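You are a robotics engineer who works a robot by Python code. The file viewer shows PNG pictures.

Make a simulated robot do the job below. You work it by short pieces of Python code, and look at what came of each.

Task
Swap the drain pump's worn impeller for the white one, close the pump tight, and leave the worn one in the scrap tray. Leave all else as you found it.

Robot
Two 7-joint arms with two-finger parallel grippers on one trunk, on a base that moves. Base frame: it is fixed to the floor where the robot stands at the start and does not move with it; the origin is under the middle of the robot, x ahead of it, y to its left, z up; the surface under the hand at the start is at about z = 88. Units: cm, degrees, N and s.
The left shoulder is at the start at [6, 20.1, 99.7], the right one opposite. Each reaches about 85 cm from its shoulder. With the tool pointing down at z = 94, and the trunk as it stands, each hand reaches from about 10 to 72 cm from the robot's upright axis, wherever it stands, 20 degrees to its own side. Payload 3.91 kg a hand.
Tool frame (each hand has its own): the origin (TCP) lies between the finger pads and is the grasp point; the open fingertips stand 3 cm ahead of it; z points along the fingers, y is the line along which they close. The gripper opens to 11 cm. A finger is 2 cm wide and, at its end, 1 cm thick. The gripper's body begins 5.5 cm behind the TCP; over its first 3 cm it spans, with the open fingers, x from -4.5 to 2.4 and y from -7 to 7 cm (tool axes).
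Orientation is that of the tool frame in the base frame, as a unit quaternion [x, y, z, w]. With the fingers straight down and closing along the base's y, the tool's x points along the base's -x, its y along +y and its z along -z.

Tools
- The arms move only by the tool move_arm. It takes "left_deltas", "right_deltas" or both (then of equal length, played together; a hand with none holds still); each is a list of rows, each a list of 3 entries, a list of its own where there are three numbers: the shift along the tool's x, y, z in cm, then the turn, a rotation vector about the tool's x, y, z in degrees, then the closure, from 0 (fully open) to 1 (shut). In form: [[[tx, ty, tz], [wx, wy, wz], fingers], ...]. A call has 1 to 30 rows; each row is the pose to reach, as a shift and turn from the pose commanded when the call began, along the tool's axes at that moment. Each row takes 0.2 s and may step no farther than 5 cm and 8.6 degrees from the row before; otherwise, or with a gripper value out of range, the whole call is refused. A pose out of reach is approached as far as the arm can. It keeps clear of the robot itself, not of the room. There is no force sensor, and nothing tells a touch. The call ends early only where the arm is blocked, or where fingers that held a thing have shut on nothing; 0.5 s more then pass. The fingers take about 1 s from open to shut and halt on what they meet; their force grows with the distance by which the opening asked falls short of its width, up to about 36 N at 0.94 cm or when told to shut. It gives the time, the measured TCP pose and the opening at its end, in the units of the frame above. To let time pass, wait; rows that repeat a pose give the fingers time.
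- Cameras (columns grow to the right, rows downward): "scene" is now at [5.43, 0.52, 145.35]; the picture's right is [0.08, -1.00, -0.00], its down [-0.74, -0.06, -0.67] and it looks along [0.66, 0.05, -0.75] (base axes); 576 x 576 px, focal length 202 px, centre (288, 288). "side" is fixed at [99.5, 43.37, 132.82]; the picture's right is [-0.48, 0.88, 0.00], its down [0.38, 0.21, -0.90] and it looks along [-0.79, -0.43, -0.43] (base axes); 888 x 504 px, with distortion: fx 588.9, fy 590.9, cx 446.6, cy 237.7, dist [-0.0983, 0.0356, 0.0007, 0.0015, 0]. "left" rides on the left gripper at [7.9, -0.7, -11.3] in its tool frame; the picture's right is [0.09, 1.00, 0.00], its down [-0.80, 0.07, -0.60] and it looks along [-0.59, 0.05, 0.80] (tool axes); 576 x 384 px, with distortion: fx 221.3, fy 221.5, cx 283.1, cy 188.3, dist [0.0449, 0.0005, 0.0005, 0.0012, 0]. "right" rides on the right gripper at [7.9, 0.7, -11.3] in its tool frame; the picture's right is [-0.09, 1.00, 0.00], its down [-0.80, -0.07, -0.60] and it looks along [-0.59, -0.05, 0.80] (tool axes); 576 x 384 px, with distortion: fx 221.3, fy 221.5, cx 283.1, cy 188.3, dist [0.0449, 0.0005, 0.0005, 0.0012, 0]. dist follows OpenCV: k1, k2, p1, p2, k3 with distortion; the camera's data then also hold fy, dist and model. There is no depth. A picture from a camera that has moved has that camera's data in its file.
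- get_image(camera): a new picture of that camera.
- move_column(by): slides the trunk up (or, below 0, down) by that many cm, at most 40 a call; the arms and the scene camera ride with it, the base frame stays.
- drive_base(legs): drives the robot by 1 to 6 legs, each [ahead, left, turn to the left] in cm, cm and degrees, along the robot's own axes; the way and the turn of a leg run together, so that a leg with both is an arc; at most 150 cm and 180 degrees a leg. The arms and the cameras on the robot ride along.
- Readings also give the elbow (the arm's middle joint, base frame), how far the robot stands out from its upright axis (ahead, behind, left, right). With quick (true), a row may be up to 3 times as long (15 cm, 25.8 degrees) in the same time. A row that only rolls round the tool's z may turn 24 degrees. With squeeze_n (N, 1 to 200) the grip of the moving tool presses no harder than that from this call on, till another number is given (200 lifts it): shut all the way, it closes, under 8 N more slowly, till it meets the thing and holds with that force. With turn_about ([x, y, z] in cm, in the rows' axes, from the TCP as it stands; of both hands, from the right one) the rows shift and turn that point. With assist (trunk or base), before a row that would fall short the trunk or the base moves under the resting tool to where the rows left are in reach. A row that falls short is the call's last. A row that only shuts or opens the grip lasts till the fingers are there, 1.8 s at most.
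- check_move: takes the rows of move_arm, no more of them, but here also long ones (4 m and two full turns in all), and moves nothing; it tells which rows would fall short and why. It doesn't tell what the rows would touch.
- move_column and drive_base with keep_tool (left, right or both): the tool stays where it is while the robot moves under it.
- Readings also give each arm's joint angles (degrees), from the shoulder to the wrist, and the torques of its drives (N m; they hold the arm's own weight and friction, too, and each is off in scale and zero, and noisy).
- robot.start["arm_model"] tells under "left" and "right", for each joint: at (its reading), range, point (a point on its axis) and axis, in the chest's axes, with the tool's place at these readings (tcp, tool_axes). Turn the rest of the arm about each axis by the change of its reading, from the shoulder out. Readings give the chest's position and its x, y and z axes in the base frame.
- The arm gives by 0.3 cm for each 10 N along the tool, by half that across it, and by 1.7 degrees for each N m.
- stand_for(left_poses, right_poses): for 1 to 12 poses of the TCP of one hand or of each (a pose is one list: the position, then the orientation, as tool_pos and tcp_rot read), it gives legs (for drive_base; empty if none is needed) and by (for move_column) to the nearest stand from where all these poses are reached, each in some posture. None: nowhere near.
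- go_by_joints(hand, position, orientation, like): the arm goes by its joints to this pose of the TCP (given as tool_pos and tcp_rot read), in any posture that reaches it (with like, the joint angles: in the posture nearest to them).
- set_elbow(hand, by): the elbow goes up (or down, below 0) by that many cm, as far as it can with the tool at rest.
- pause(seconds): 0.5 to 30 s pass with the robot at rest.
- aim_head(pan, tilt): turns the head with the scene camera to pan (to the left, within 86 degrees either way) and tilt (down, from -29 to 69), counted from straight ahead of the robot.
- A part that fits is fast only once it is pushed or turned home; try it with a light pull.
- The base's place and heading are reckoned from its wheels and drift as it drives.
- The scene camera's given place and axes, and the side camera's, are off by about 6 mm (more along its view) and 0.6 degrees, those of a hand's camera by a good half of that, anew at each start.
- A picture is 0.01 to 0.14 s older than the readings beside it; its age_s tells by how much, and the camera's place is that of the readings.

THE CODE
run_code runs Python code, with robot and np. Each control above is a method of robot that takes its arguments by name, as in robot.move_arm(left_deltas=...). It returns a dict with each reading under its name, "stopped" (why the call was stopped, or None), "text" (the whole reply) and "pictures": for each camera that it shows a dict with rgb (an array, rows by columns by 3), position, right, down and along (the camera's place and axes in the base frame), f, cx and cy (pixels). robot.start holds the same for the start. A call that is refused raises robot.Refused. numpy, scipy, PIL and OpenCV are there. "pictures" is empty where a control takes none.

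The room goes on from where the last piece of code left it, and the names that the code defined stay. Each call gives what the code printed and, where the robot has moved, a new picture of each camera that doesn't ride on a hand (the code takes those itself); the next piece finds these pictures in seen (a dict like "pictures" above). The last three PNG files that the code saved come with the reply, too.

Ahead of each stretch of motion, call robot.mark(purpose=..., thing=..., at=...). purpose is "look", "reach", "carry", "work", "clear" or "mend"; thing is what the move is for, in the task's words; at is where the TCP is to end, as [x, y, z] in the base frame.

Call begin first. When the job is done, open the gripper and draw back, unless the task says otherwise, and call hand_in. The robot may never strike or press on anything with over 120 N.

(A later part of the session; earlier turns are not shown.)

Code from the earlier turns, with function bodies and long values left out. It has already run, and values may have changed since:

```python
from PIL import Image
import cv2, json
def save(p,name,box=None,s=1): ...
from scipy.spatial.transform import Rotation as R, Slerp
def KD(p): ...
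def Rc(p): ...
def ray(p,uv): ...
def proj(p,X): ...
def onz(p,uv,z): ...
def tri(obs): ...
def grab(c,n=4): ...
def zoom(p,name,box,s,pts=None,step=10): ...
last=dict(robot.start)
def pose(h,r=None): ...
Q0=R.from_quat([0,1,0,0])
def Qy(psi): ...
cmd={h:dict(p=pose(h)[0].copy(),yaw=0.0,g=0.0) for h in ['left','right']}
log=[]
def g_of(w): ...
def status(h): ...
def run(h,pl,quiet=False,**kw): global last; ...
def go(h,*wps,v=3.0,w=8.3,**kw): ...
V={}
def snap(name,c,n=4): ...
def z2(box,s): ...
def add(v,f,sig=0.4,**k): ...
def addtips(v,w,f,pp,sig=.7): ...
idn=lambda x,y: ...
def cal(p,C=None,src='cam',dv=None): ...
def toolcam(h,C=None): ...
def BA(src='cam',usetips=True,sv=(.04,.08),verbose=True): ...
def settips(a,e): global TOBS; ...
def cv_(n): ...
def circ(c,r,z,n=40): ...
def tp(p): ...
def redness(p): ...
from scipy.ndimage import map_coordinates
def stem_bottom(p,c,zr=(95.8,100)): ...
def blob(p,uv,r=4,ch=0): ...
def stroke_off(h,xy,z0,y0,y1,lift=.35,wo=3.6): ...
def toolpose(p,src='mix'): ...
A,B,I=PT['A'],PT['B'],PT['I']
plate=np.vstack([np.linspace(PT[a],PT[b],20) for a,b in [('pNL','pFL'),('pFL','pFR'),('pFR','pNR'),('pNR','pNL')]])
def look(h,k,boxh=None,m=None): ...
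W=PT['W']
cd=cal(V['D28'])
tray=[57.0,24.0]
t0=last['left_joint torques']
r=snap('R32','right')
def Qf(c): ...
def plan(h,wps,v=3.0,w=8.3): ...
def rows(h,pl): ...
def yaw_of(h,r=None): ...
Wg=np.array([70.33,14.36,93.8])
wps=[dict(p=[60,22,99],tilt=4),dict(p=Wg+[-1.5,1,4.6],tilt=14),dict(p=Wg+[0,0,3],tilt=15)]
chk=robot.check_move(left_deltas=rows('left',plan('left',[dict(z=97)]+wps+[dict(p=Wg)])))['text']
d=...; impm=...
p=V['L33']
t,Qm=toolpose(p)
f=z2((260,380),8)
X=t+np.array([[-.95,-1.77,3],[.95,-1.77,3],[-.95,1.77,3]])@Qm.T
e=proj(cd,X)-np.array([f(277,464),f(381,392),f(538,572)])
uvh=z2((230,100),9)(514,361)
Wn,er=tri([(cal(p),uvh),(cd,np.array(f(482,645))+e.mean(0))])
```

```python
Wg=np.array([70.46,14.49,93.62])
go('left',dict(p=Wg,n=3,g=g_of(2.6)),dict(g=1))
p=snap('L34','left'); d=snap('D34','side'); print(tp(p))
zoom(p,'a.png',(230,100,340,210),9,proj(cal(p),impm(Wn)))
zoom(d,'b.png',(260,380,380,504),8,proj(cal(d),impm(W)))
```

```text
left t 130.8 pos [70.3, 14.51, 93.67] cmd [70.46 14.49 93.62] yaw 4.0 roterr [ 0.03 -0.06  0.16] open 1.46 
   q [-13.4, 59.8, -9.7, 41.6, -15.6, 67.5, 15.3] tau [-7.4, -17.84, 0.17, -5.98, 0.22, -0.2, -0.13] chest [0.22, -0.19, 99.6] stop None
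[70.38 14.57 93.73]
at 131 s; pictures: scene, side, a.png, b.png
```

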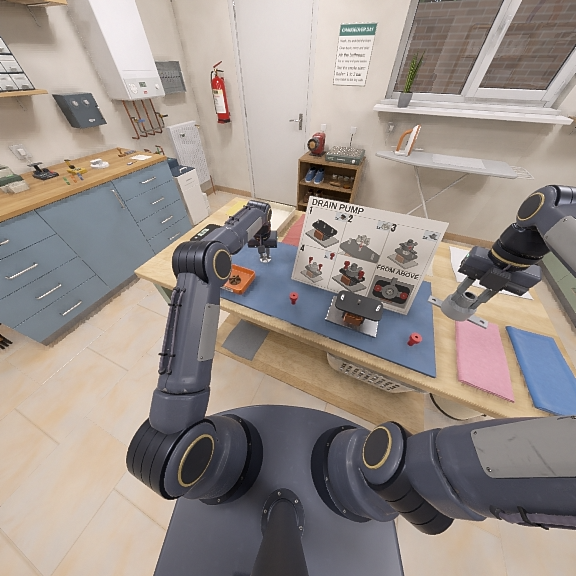

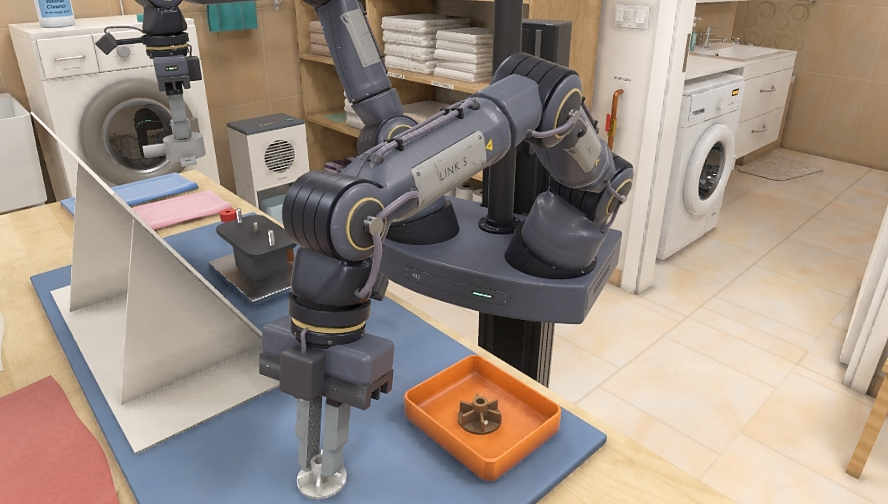

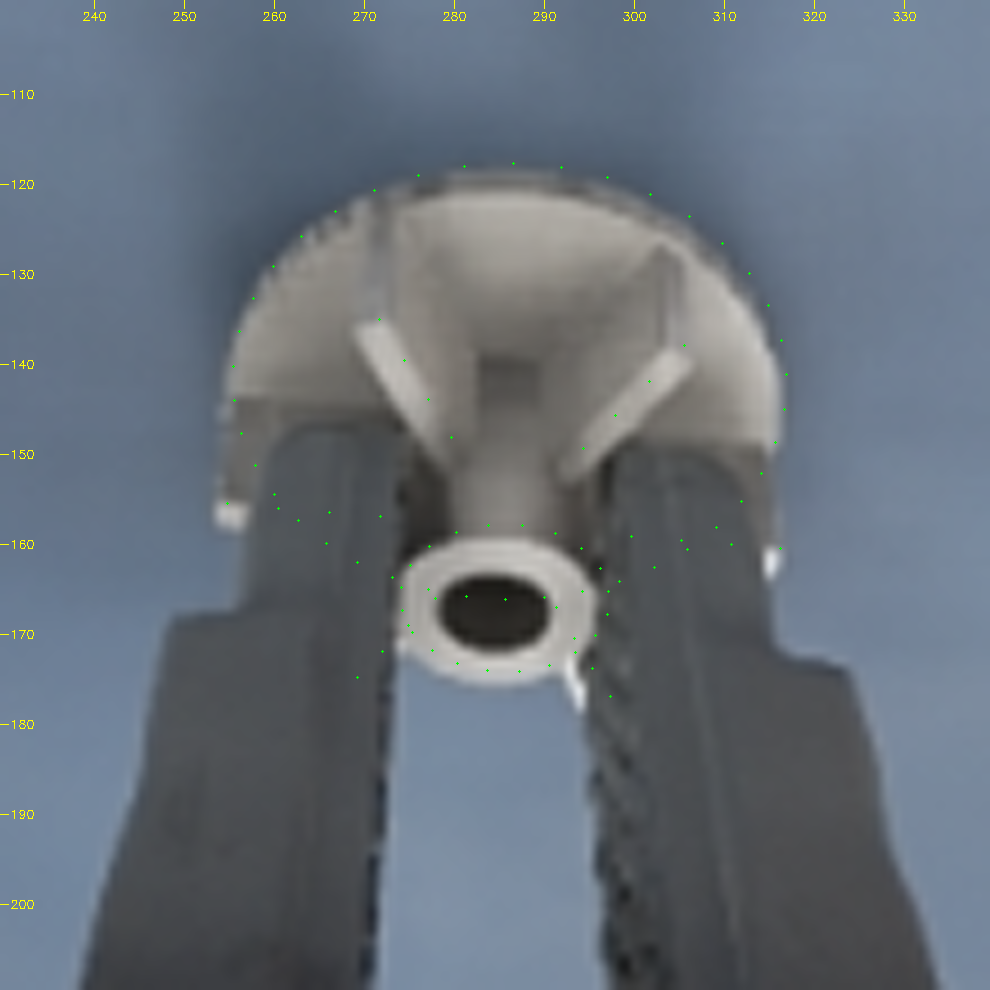

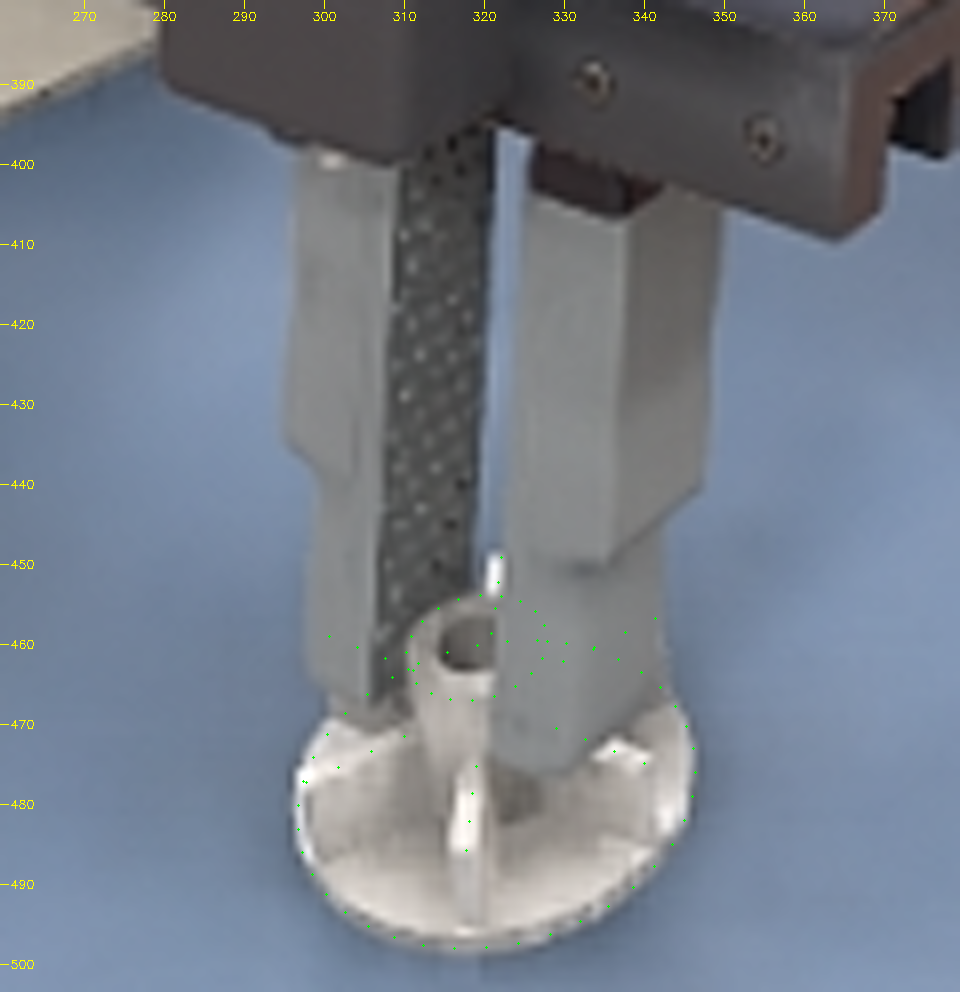

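```python
Wp=np.array([43.97,-18.5,103.0])
robot.mark(purpose='carry',thing="white impeller",at=[43.97,-18.5,100.8])
go('left',dict(p=[70.2,14.5,96],n=2),dict(p=[66,14,99.5],yaw=2),dict(p=[56.5,9.5,103],yaw=-10,v=3.8),dict(p=[49,-2,104.7],yaw=-25,v=3.8),dict(p=[44.5,-16.8,104.7],yaw=-39,v=3.8),dict(p=Wp+[0,0,1],yaw=-40),dict(p=Wp,n=2))
p=snap('L35','left'); d=snap('D35','side'); r=snap('R35','right'); print(tp(p))
Ih=np.array([44.5,-18.9,100.85])
m3=np.vstack([impm(Ih,-10),circ(A,.3,98.3,10),circ(B,.3,98.3,10),plate])
zoom(p,'a.png',(200,70,370,210),7,proj(cal(p),m3))
zoom(d,'b.png',(215,185,305,260),12,proj(cal(d),m3))
zoom(r,'c.png',(70,140,180,230),10,proj(cal(r),m3))
print(blob(V['L34'],(284.5,167.6),(9,6.5)),blob(p,(284.5,167.6),(9,6.5)))
```

```text
left t 135.2 pos [43.92, -18.36, 103.02] cmd [ 43.97 -18.5  103.  ] yaw -40.0 roterr [ 0.05  0.17 -0.24] open 1.46 
   q [-48.1, 47.1, 4.3, 68.1, -20.1, 66.8, 17.3] tau [-5.15, -16.43, 1.23, -6.66, 0.17, -0.39, -0.05] chest [0.21, -0.28, 99.73] stop None
[ 43.9  -18.46 102.95]
[284.41 167.53] [284.63 167.49]
at 135 s; pictures: scene, side, a.png, b.png, c.png
```

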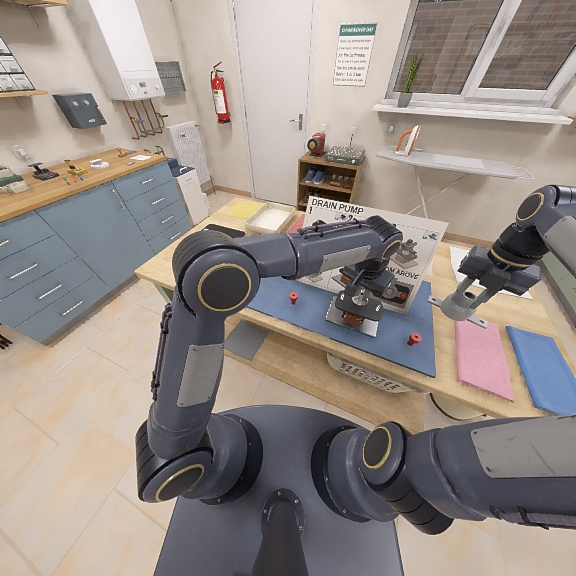

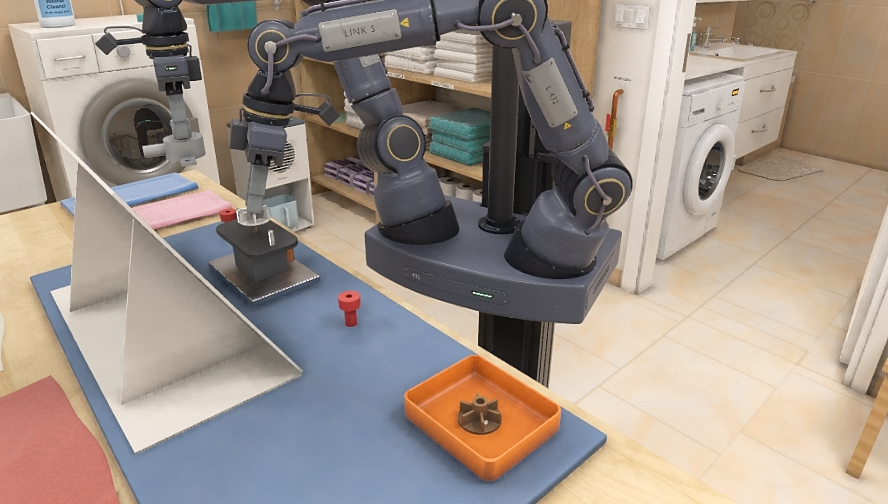

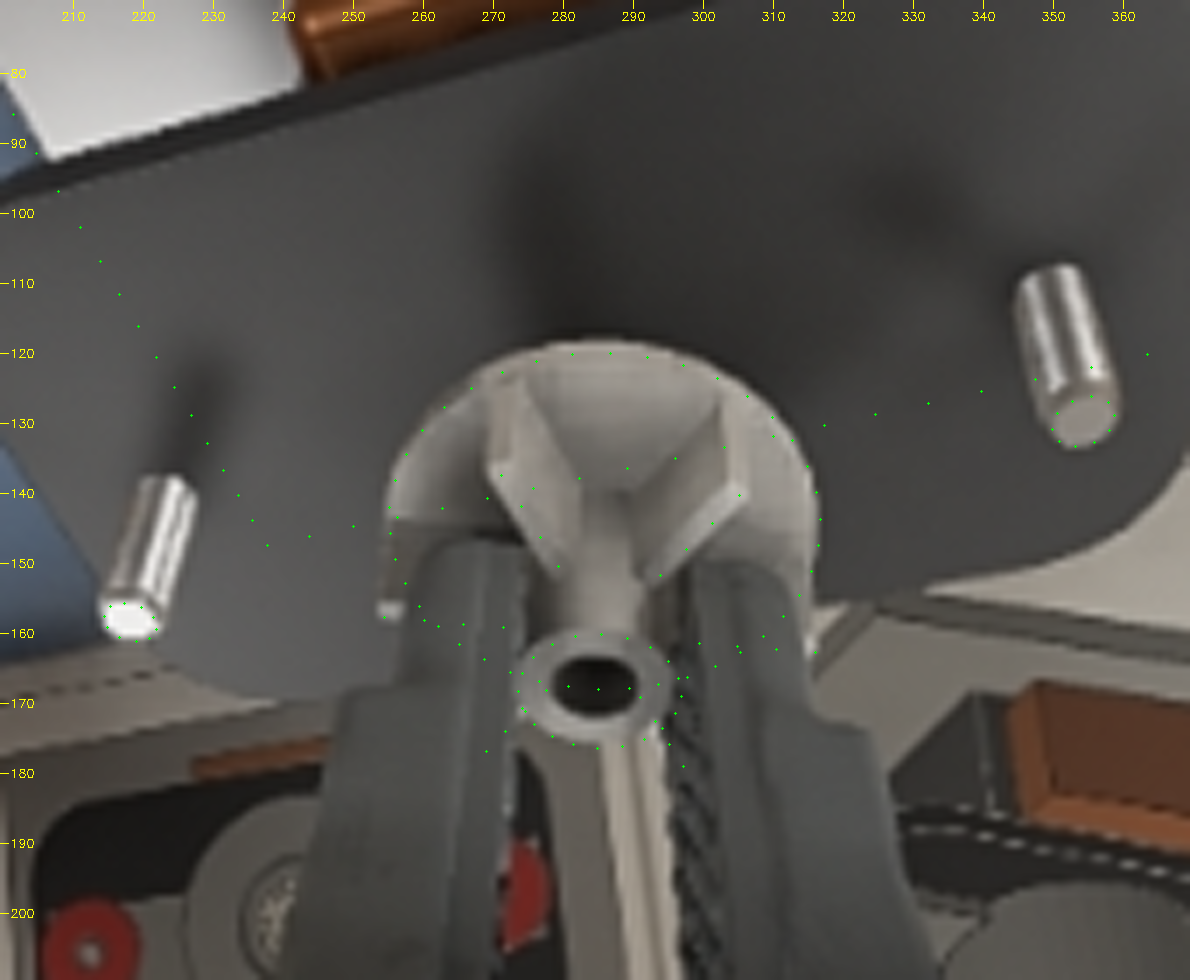

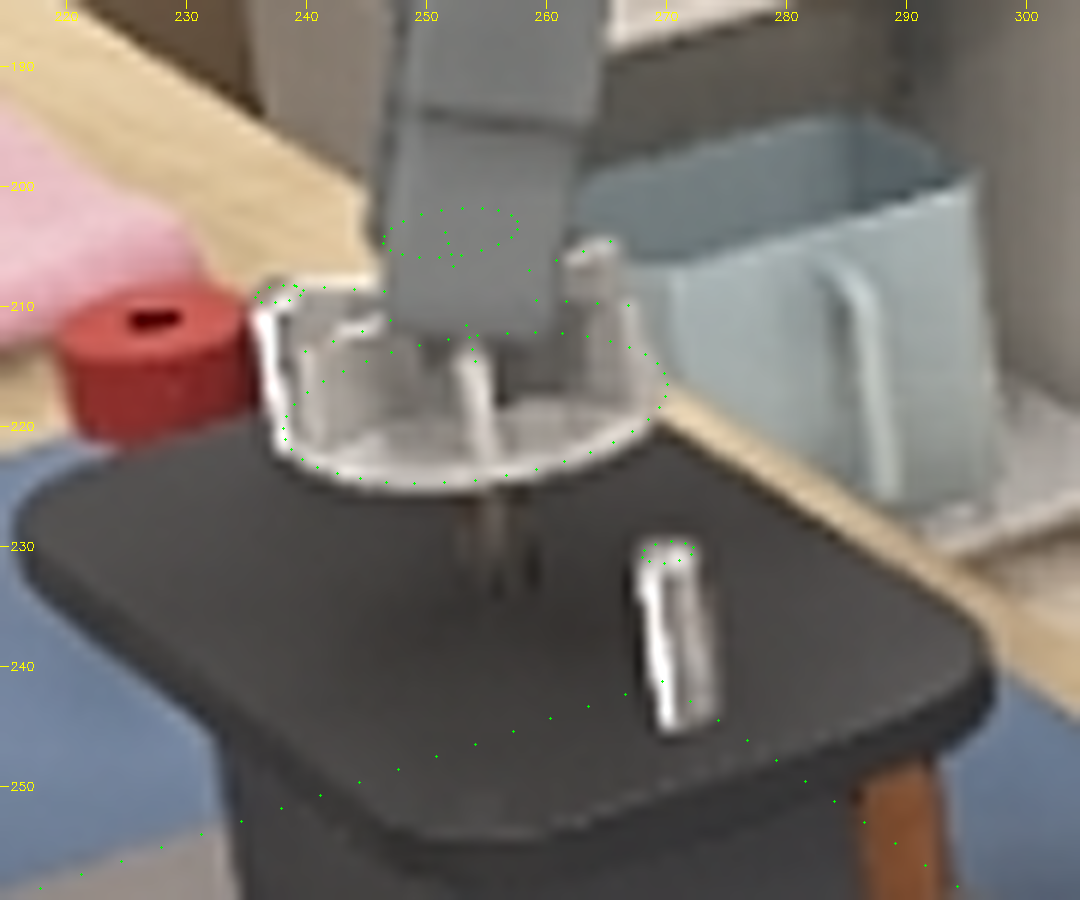

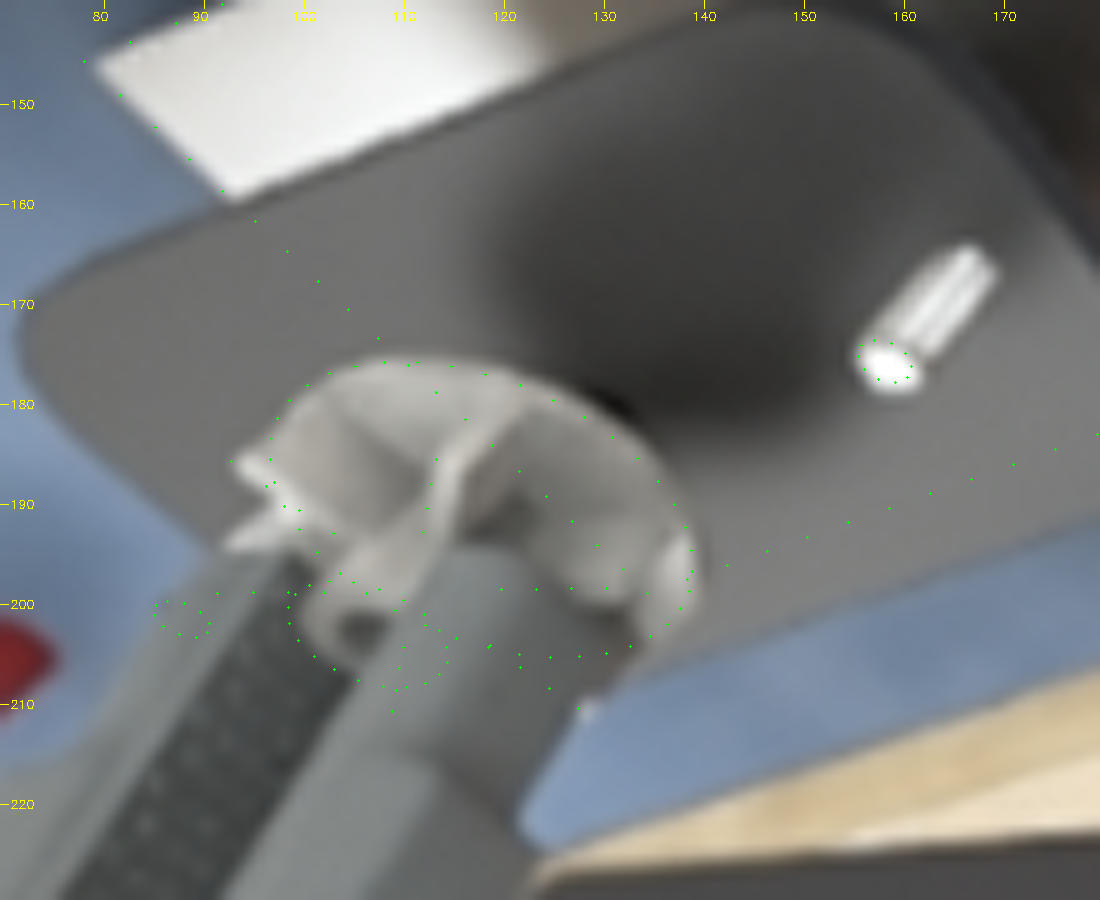

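```python
def push(h,t0): 
    tau=last[h+'_joint torques']; return round((tau[1]+tau[3]-t0[1]-t0[3])/.65,1)
t0=last['left_joint torques']
go('left',dict(p=[44.0,-18.49,101.9],n=4)); F=push('left',t0); print('F',F)
if F<6:
    go('left',dict(z=100.9,n=3)); print('F',push('left',t0))
p=snap('L36','left'); d=snap('D36','side'); r=snap('R36','right'); print(tp(p),blob(p,(284.5,167.6),(9,6.5)))
Ih=np.array([44.5,-18.9,98.6])
m3=np.vstack([impm(Ih,-10),circ(A,.3,98.3,10),circ(B,.3,98.3,10),plate])
zoom(p,'a.png',(200,70,370,210),7,proj(cal(p),m3))
zoom(d,'b.png',(215,185,305,260),12,proj(cal(d),m3))
```

```text
left t 136.3 pos [43.88, -18.57, 101.98] cmd [ 44.   -18.49 101.9 ] yaw -40.0 roterr [ 0.05  0.17 -0.24] open 1.46 
   q [-47.9, 47.4, 4.2, 69.5, -20.3, 65.1, 17.5] tau [-5.23, -15.96, 1.16, -6.61, 0.12, -0.46, -0.02] chest [0.21, -0.28, 99.73] stop None
F 0.8
left t 137.2 pos [43.98, -18.33, 101.0] cmd [ 44.   -18.49 100.9 ] yaw -40.0 roterr [ 0.01  0.06 -0.24] open 1.46 
   q [-47.7, 47.7, 4.0, 70.9, -20.5, 63.4, 17.8] tau [-4.75, -16.24, 0.7, -6.29, -0.01, -0.51, -0.06] chest [0.21, -0.28, 99.72] stop None
F 0.9
[ 43.93 -18.35 101.02] [284.65 167.48]
at 137 s; pictures: scene, side, a.png, b.png
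```

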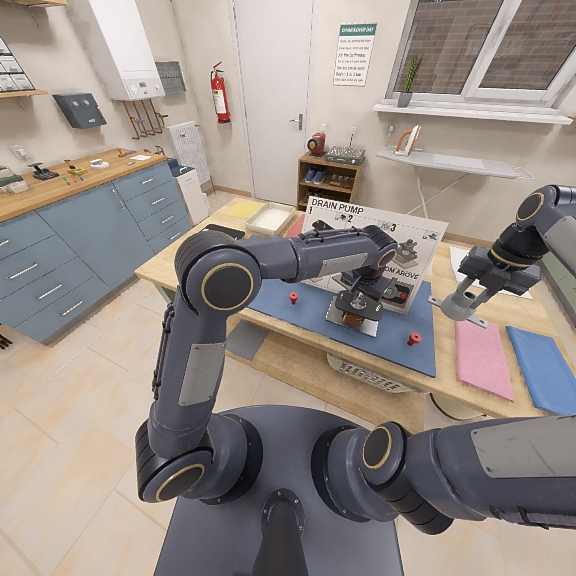

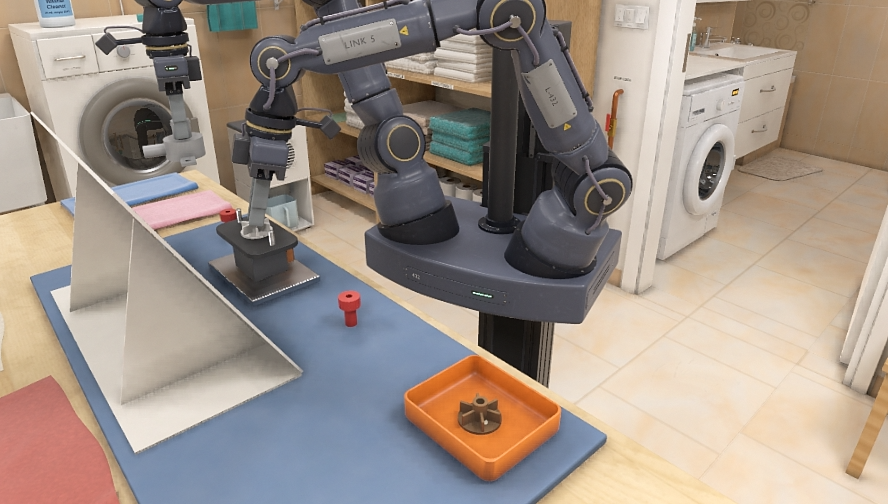

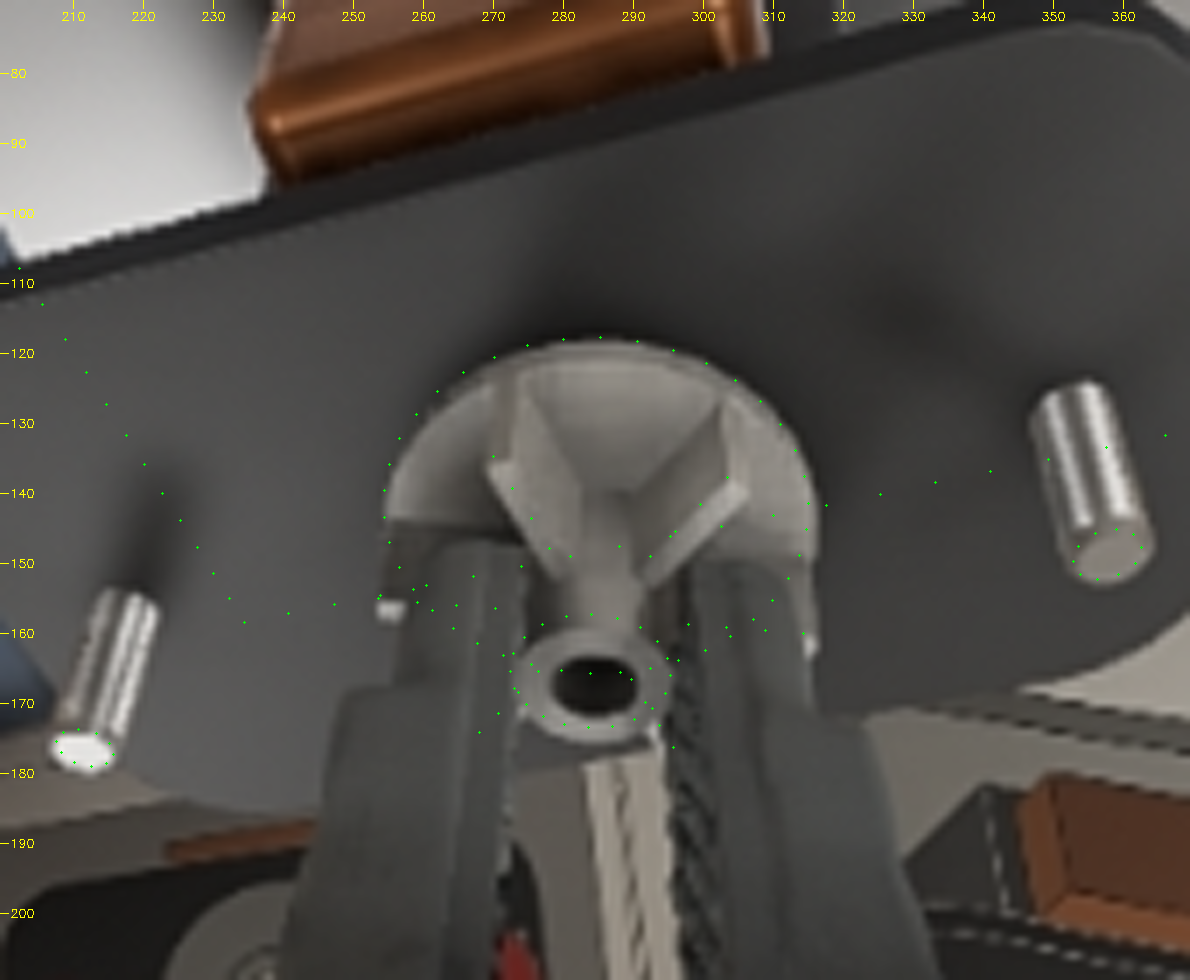

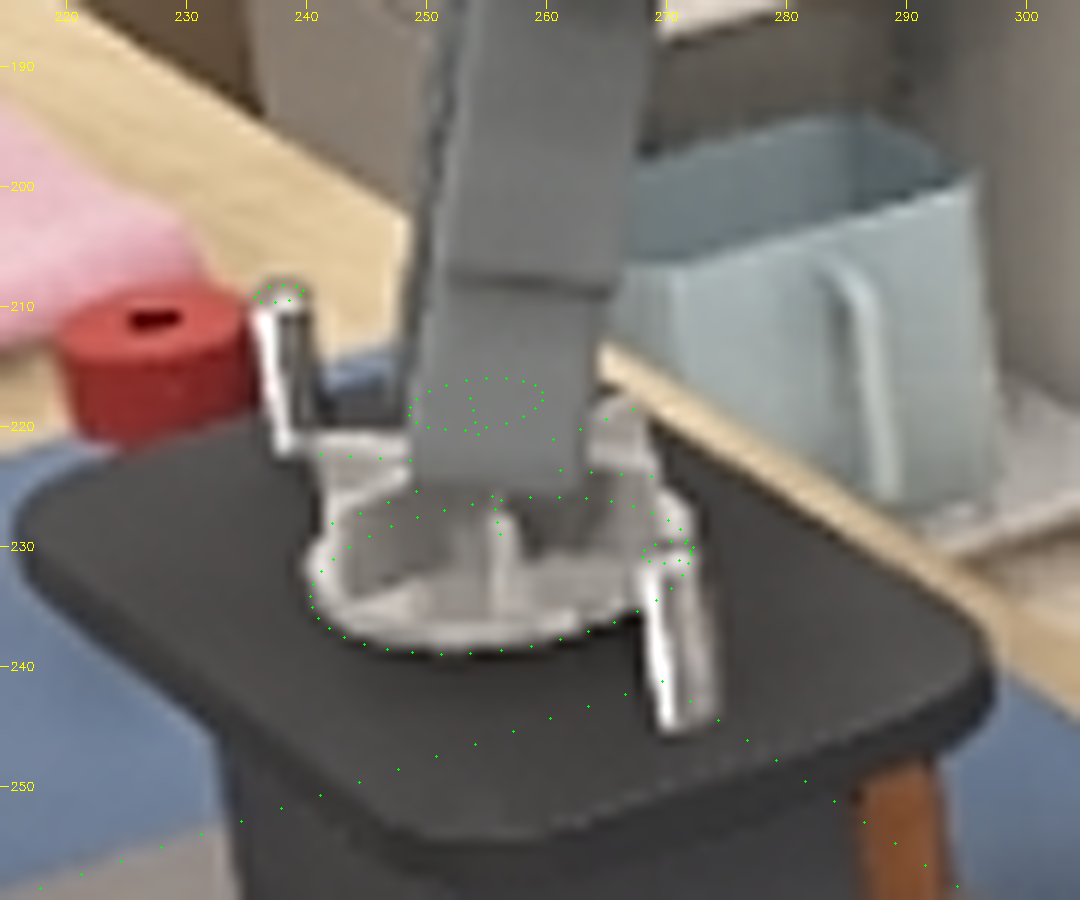

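```python
def edge_z(p,c,r,zr,sign=1,span=1.2):
    q=cal(p); d=q['position'][:2]-c[:2]; d/=np.linalg.norm(d); n=np.array([-d[1],d[0]])
    zs=np.arange(zr[0],zr[1],.005); m=p['rgb'].astype(float)[...,0]; pr=[]
    for s in np.linspace(-span,span,15):
        xy=c[:2]+n*s+d*np.sqrt(r**2-s*s); uv=proj(q,np.c_[np.tile(xy,(len(zs),1)),zs]); pr.append(map_coordinates(m,[uv[:,1],uv[:,0]],order=1))
    pr=np.mean(pr,0)*sign; th=(pr[:20].mean()+pr.max())/2; return round(zs[np.argmax(pr>th)],3)
print('before',edge_z(V['D36'],I,2.3,(95.5,97)))
t0=last['left_joint torques']
robot.mark(purpose='work',thing="white impeller (press home)",at=[44.0,-18.49,100.7])
go('left',dict(z=99.95,n=3),dict(n=1)); print('F',push('left',t0))
p=snap('L37','left'); d=snap('D37','side'); print(tp(p),blob(p,(284.5,167.6),(9,6.5)),edge_z(d,I,2.3,(95.5,97)))
zoom(p,'a.png',(200,70,370,210),7,proj(cal(p),m3))
zoom(d,'b.png',(215,185,305,260),12,proj(cal(d),m3))
zoom(V['D28'],'c.png',(215,185,305,260),12,proj(cal(d),m3))
```

```text
before 96.41
left t 138.1 pos [43.84, -18.45, 100.68] cmd [ 44.   -18.49  99.95] yaw -40.0 roterr [-0.24  0.04 -0.26] open 1.46 
   q [-47.6, 47.9, 4.0, 71.1, -20.5, 62.8, 17.9] tau [-3.13, -8.46, -0.34, -2.71, 0.14, -0.3, -0.16] chest [0.01, -0.08, 99.64] stop None
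F 17.5
[ 43.91 -18.39 100.67] [284.63 167.54] 96.21
at 138 s; pictures: scene, side, a.png, b.png, c.png
```

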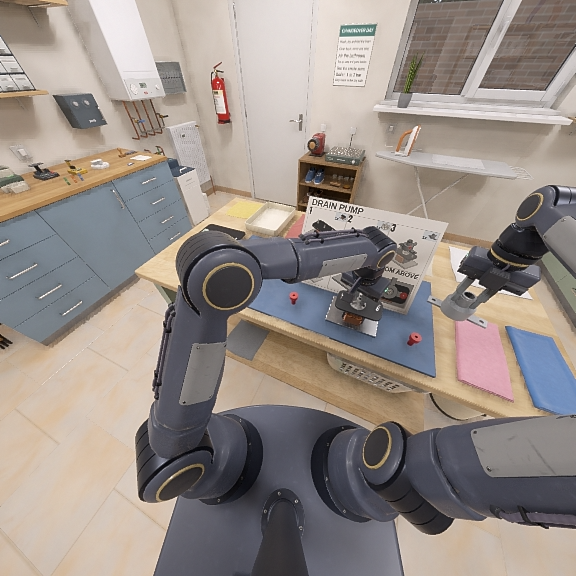

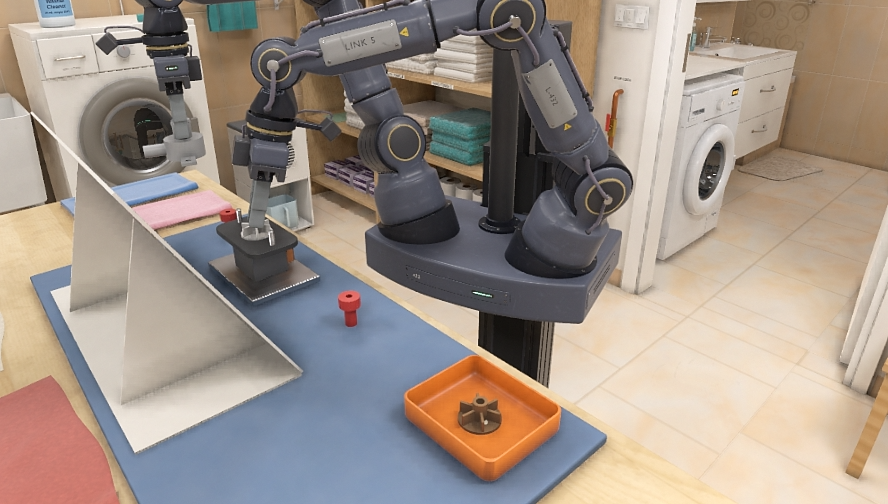

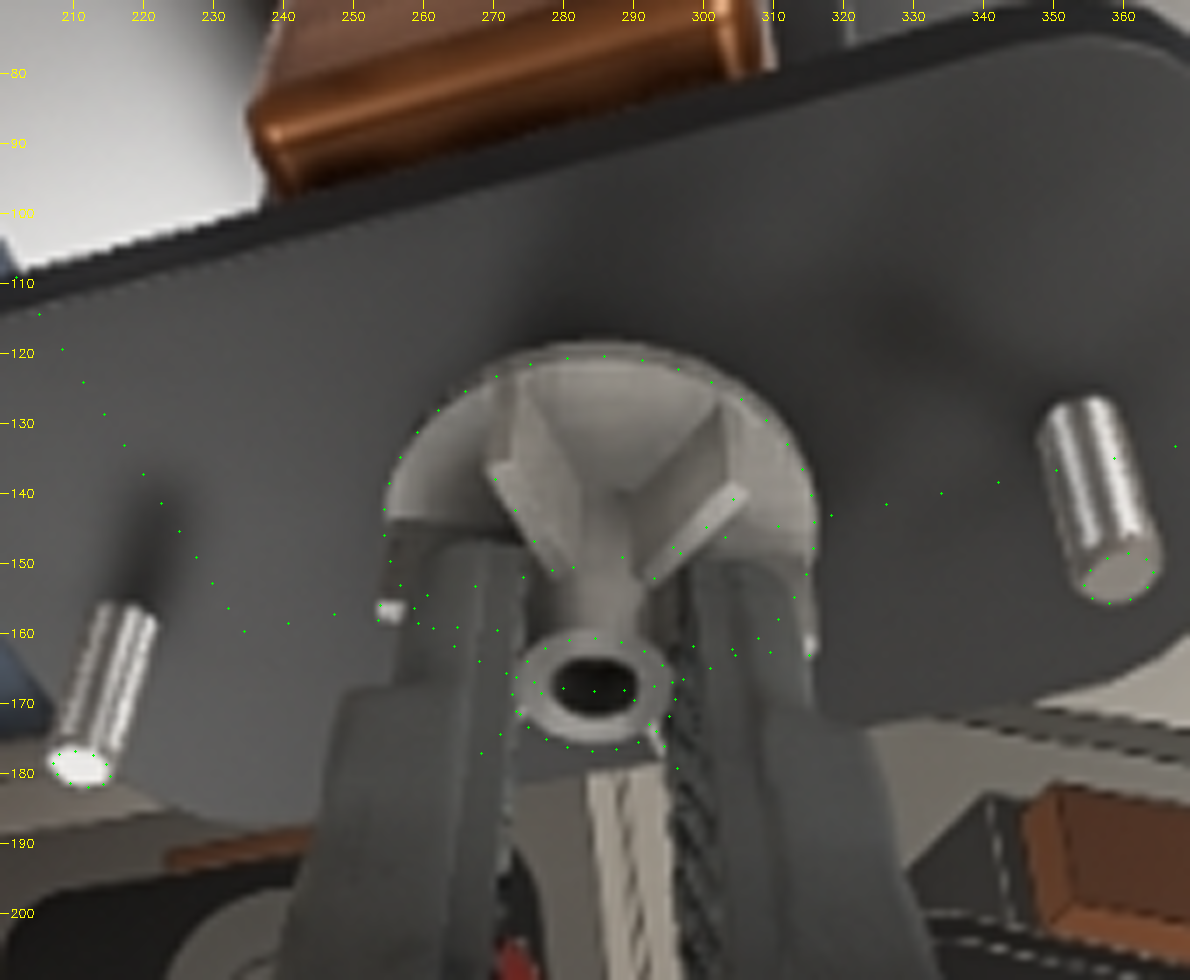

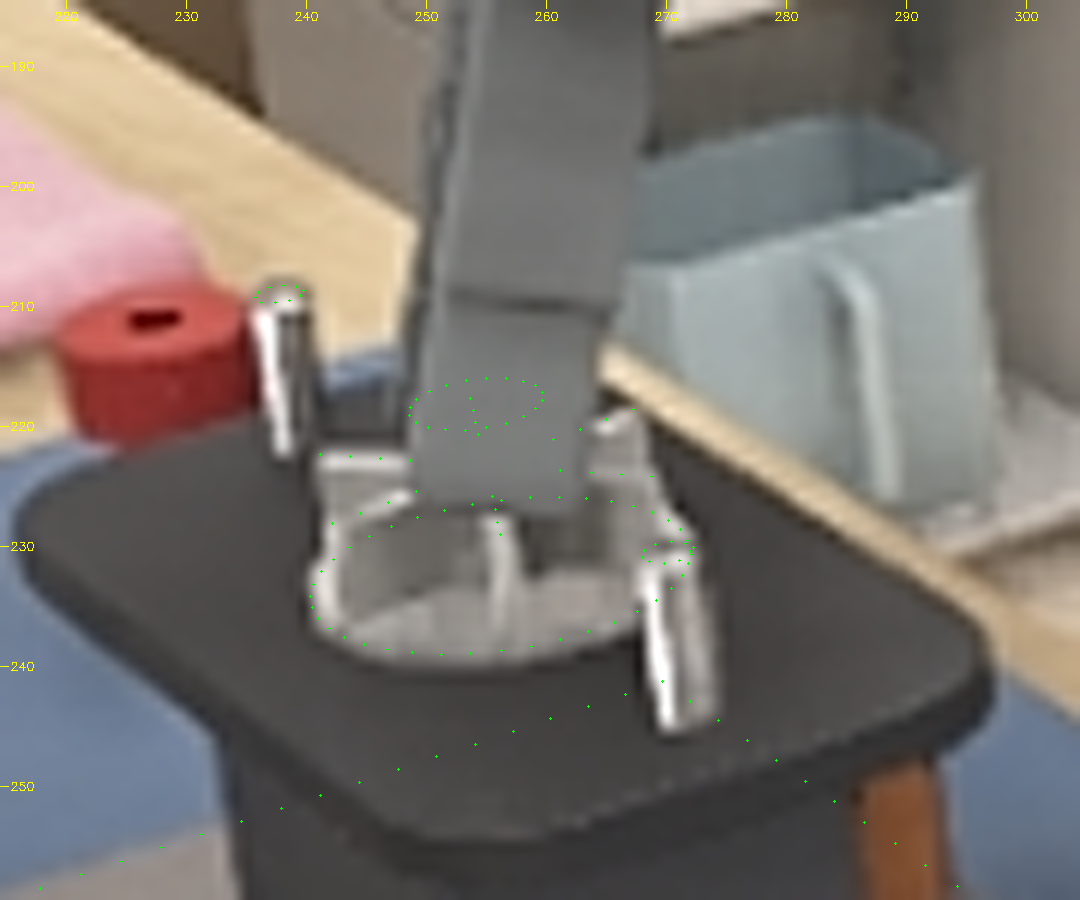

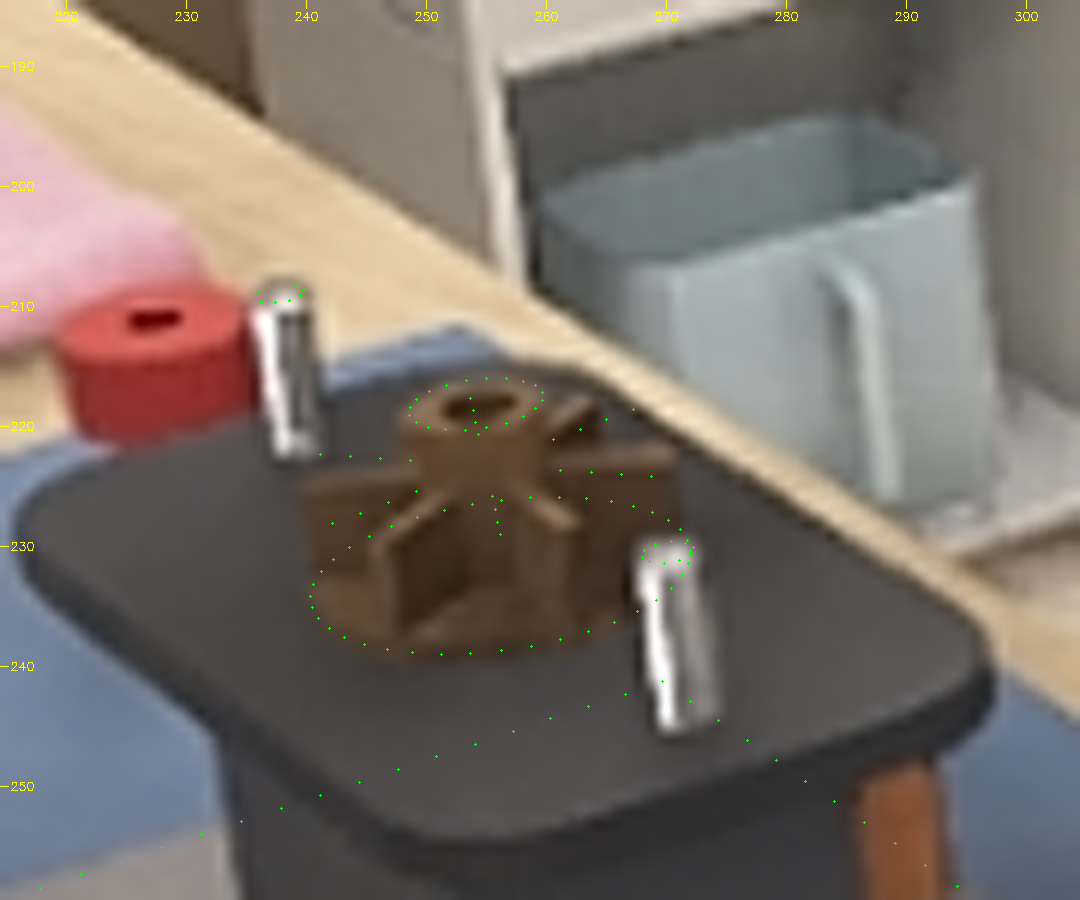

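```python
go('left',dict(z=100.87,n=3)); print('F',push('left',t0))
p=snap('L38','left'); d=snap('D38','side',8); print(tp(p),blob(p,(284.5,167.6),(9,6.5)),edge_z(d,I,2.3,(95.5,97)))
for n in ['D28','D29','D30']:
    q=dict(V[n]); a=q['rgb'].astype(float); q['rgb']=np.dstack([a[...,0]-a[...,2]]*3); print(n,edge_z(q,I,2.3,(95.5,96.7)))
zoom(d,'b.png',(215,185,305,260),12,proj(cal(d),m3))
```

```text
left t 139.1 pos [43.93, -18.44, 100.95] cmd [ 44.   -18.49 100.87] yaw -40.0 roterr [ 0.04  0.19 -0.1 ] open 1.46 
   q [-47.7, 47.8, 4.0, 70.8, -20.4, 63.5, 17.8] tau [-4.97, -15.25, 1.2, -6.62, 0.16, -0.5, -0.17] chest [0.18, -0.2, 99.69] stop None
F 1.0
[ 43.94 -18.41 101.01] [284.66 167.54] 96.365
D28 96.205
D29 96.205
D30 96.2
at 139 s; pictures: scene, side, b.png
```

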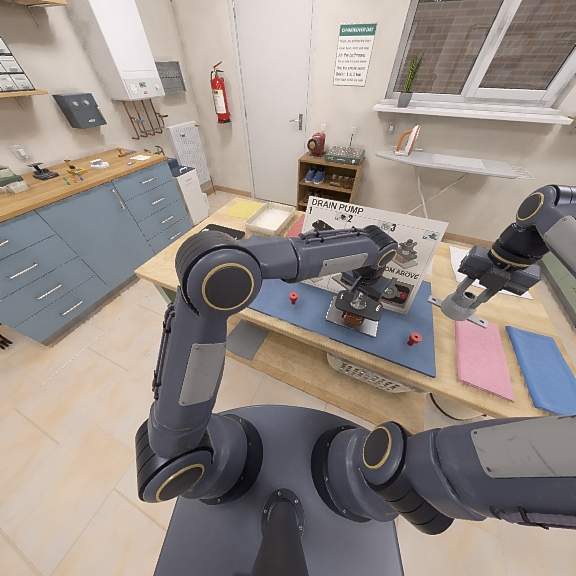

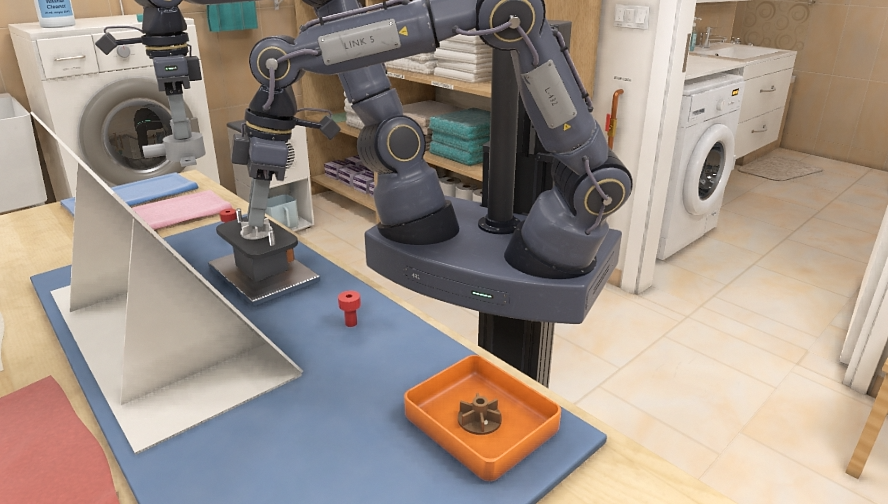

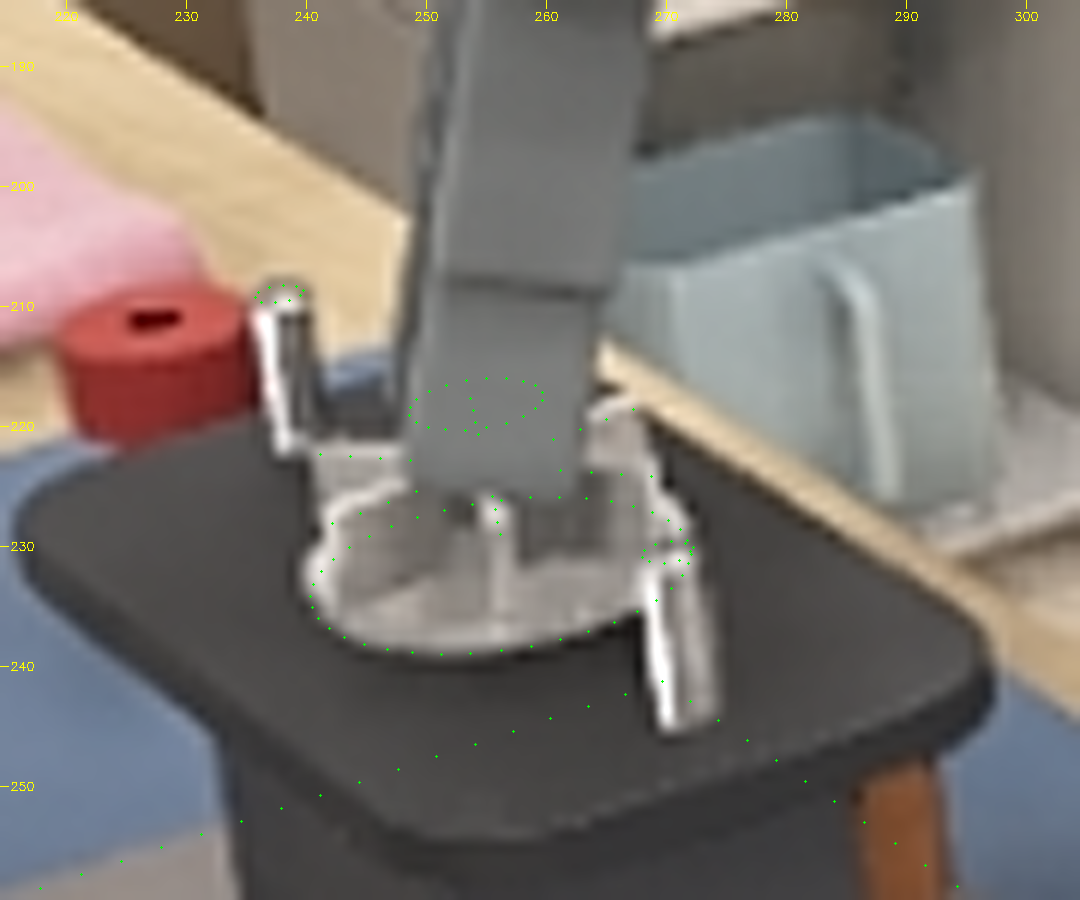

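```python
q=dict(V['D31']); a=q['rgb'].astype(float); q['rgb']=np.dstack([a[...,0]-a[...,2]]*3); print('worn after pull',edge_z(q,I,2.3,(96.3,97.6)))
def ecc(a,b,box,mask=None,mode=cv2.MOTION_EUCLIDEAN,ch=None):
    fa,fb=[(ch(x['rgb'].astype(np.float32)) if ch else x['rgb'].astype(np.float32).mean(2))[box[1]:box[3],box[0]:box[2]].copy() for x in (a,b)]
    M=np.eye(2,3,dtype=np.float32); cc,M=cv2.findTransformECC(fa,fb,M,mode,(3,200,1e-7),None,1)
    c=np.array([fa.shape[1]/2,fa.shape[0]/2]); return round(cc,3),np.degrees(np.arctan2(M[1,0],M[0,0])).round(2),M[:,:2]@c+M[:,2]-c
rb=lambda a:a[...,0]-a[...,2]
print(ecc(V['L30'],V['L31'],(255,118,315,145),ch=rb),ecc(V['L30'],V['L31'],(275,157,294,178)))
for a_,b_ in [('L35','L36'),('L36','L37'),('L37','L38'),('L36','L38')]: print(a_,b_,ecc(V[a_],V[b_],(252,115,320,145)))
print(ecc(V['D29'],V['D30'],(238,227,266,242),ch=rb,mode=cv2.MOTION_TRANSLATION))
Image.fromarray(np.hstack([np.clip(zoom(V[n],None,(250,110,320,190),7).astype(float)*1.8,0,255).astype(np.uint8) for n in ['L30','L31','L32']])).save('a.png')
for h,c,r in log[-17:]:
    if h=='left': print(c['p'],r['left_tool_pos'],r['left_joint torques'])
```

```text
worn after pull 96.99
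(0.996, np.float32(0.38), array([ 0.12, -0.21])) (0.986, np.float32(-0.13), array([ 0.  , -0.12]))
L35 L36 (0.965, np.float32(0.33), array([0.09, 0.47]))
L36 L37 (0.989, np.float32(0.25), array([0.1 , 0.12]))
L37 L38 (0.991, np.float32(-0.14), array([ 0.  , -0.21]))
L36 L38 (0.993, np.float32(0.11), array([ 0.1 , -0.08]))
(0.979, np.float32(0.0), array([0.51, 0.27]))
[ 44.52 -19.   104.  ] [44.6, -19.04, 104.05] [-5.08, -18.43, 0.06, -6.53, 0.28, -0.16, -0.1]
[ 44.47 -18.95 100.82] [44.35, -18.95, 100.99] [-5.34, -18.68, 0.07, -6.08, 0.18, -0.05, -0.13]
[ 44.47 -18.95 101.8 ] [44.47, -18.82, 101.77] [-4.74, -19.21, -0.4, -6.83, 0.09, 0.48, -0.16]
[57.  24.  94.7] [56.95, 24.27, 94.75] [-6.47, -16.22, 0.84, -6.39, 0.22, -0.09, -0.08]
[57.  24.  94.2] [56.9, 24.09, 94.32] [-6.84, -15.74, 0.49, -5.56, 0.07, -0.11, -0.06]
[57. 24. 94.] [56.89, 24.07, 94.31] [-6.73, -13.74, 0.68, -4.98, 0.33, -0.31, -0.04]
[57. 24. 97.] [56.95, 24.2, 97.19] [-6.12, -15.03, 0.54, -6.17, 0.22, -0.06, -0.18]
[70.33 14.36 96.8 ] [70.15, 14.45, 96.77] [-7.49, -18.86, 0.31, -7.25, 0.17, -0.42, -0.14]
[70.46 14.49 93.62] [70.3, 14.51, 93.67] [-7.4, -17.84, 0.17, -5.98, 0.22, -0.2, -0.13]
[ 43.97 -18.5  103.  ] [43.92, -18.36, 103.02] [-5.15, -16.43, 1.23, -6.66, 0.17, -0.39, -0.05]
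[ 44.   -18.49 101.9 ] [43.88, -18.57, 101.98] [-5.23, -15.96, 1.16, -6.61, 0.12, -0.46, -0.02]
[ 44.   -18.49 100.9 ] [43.98, -18.33, 101.0] [-4.75, -16.24, 0.7, -6.29, -0.01, -0.51, -0.06]
[ 44.   -18.49  99.95] [43.84, -18.45, 100.68] [-3.13, -8.46, -0.34, -2.71, 0.14, -0.3, -0.16]
[ 44.   -18.49 100.87] [43.93, -18.44, 100.95] [-4.97, -15.25, 1.2, -6.62, 0.16, -0.5, -0.17]
at 139 s; pictures: a.png
```

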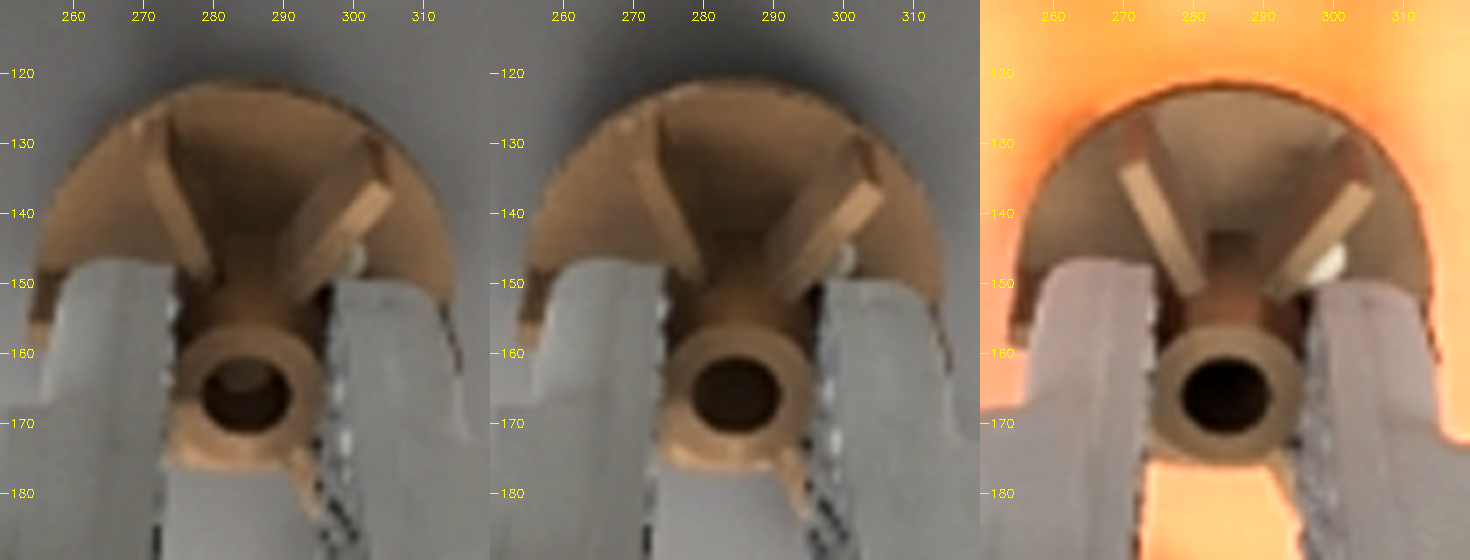

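```python
def outline(p,c,z,rr,angs,ch):
    q=cal(p); m=ch(p['rgb'].astype(float)); out=[]
    for a in angs:
        rs=np.arange(rr[0],rr[1],.005); pr=0
        for da in np.linspace(-8,8,5):
            b=np.radians(a+da); uv=proj(q,np.c_[c[0]+rs*np.cos(b),c[1]+rs*np.sin(b),np.full(len(rs),z)]); pr=pr+map_coordinates(m,[uv[:,1],uv[:,0]],order=1)
        th=(pr[-20:].mean()+pr[:40].mean())/2; out.append(rs[::-1][np.argmax(pr[::-1]>th)])
    return np.array(out)
for n in ['D28','D29','D30']: print(n,outline(V[n],I,96.25,(1.7,3.0),[-45,-25,-5,15,35,55,75],rb))
for n in ['D36','D37','D38']: print(n,outline(V[n],I,96.25,(1.7,3.0),[-45,-25,-5,15,35,55,75],lambda a:a[...,0]))
for a_,b_ in [('D28','D29'),('D29','D30'),('D30','D31'),('D36','D37'),('D0','D37')]: print(a_,b_,ecc(V[a_],V[b_],(205,255,322,308),mode=cv2.MOTION_TRANSLATION))
Image.fromarray(np.hstack([np.clip(zoom(V[n],None,(235,210,278,245),12,proj(cd,circ(I,2.3,96.25))).astype(float)*2,0,255).astype(np.uint8) for n in ['D28','D29','D30']])).save('a.png')
```

```text
D28 [2.29 2.25 2.35 2.4  2.35 2.37 2.43]
D29 [2.3  2.28 2.33 2.34 2.36 2.37 2.43]
D30 [2.24 2.23 2.33 2.37 2.37 2.37 2.44]
D36 [2.26 2.09 2.03 1.98 1.99 2.03 1.97]
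D37 [2.32 2.34 2.3  2.36 2.41 2.46 2.37]
D38 [2.31 2.17 2.13 2.08 2.08 2.09 2.02]
D28 D29 (0.988, np.float32(0.0), array([-0.01, -0.07]))
D29 D30 (1.0, np.float32(0.0), array([ 0.01, -0.  ]))
D30 D31 (1.0, np.float32(0.0), array([0.  , 0.01]))
D36 D37 (1.0, np.float32(0.0), array([ 0., -0.]))
D0 D37 (0.98, np.float32(0.0), array([ 0.12, -0.02]))
at 139 s; pictures: a.png
```

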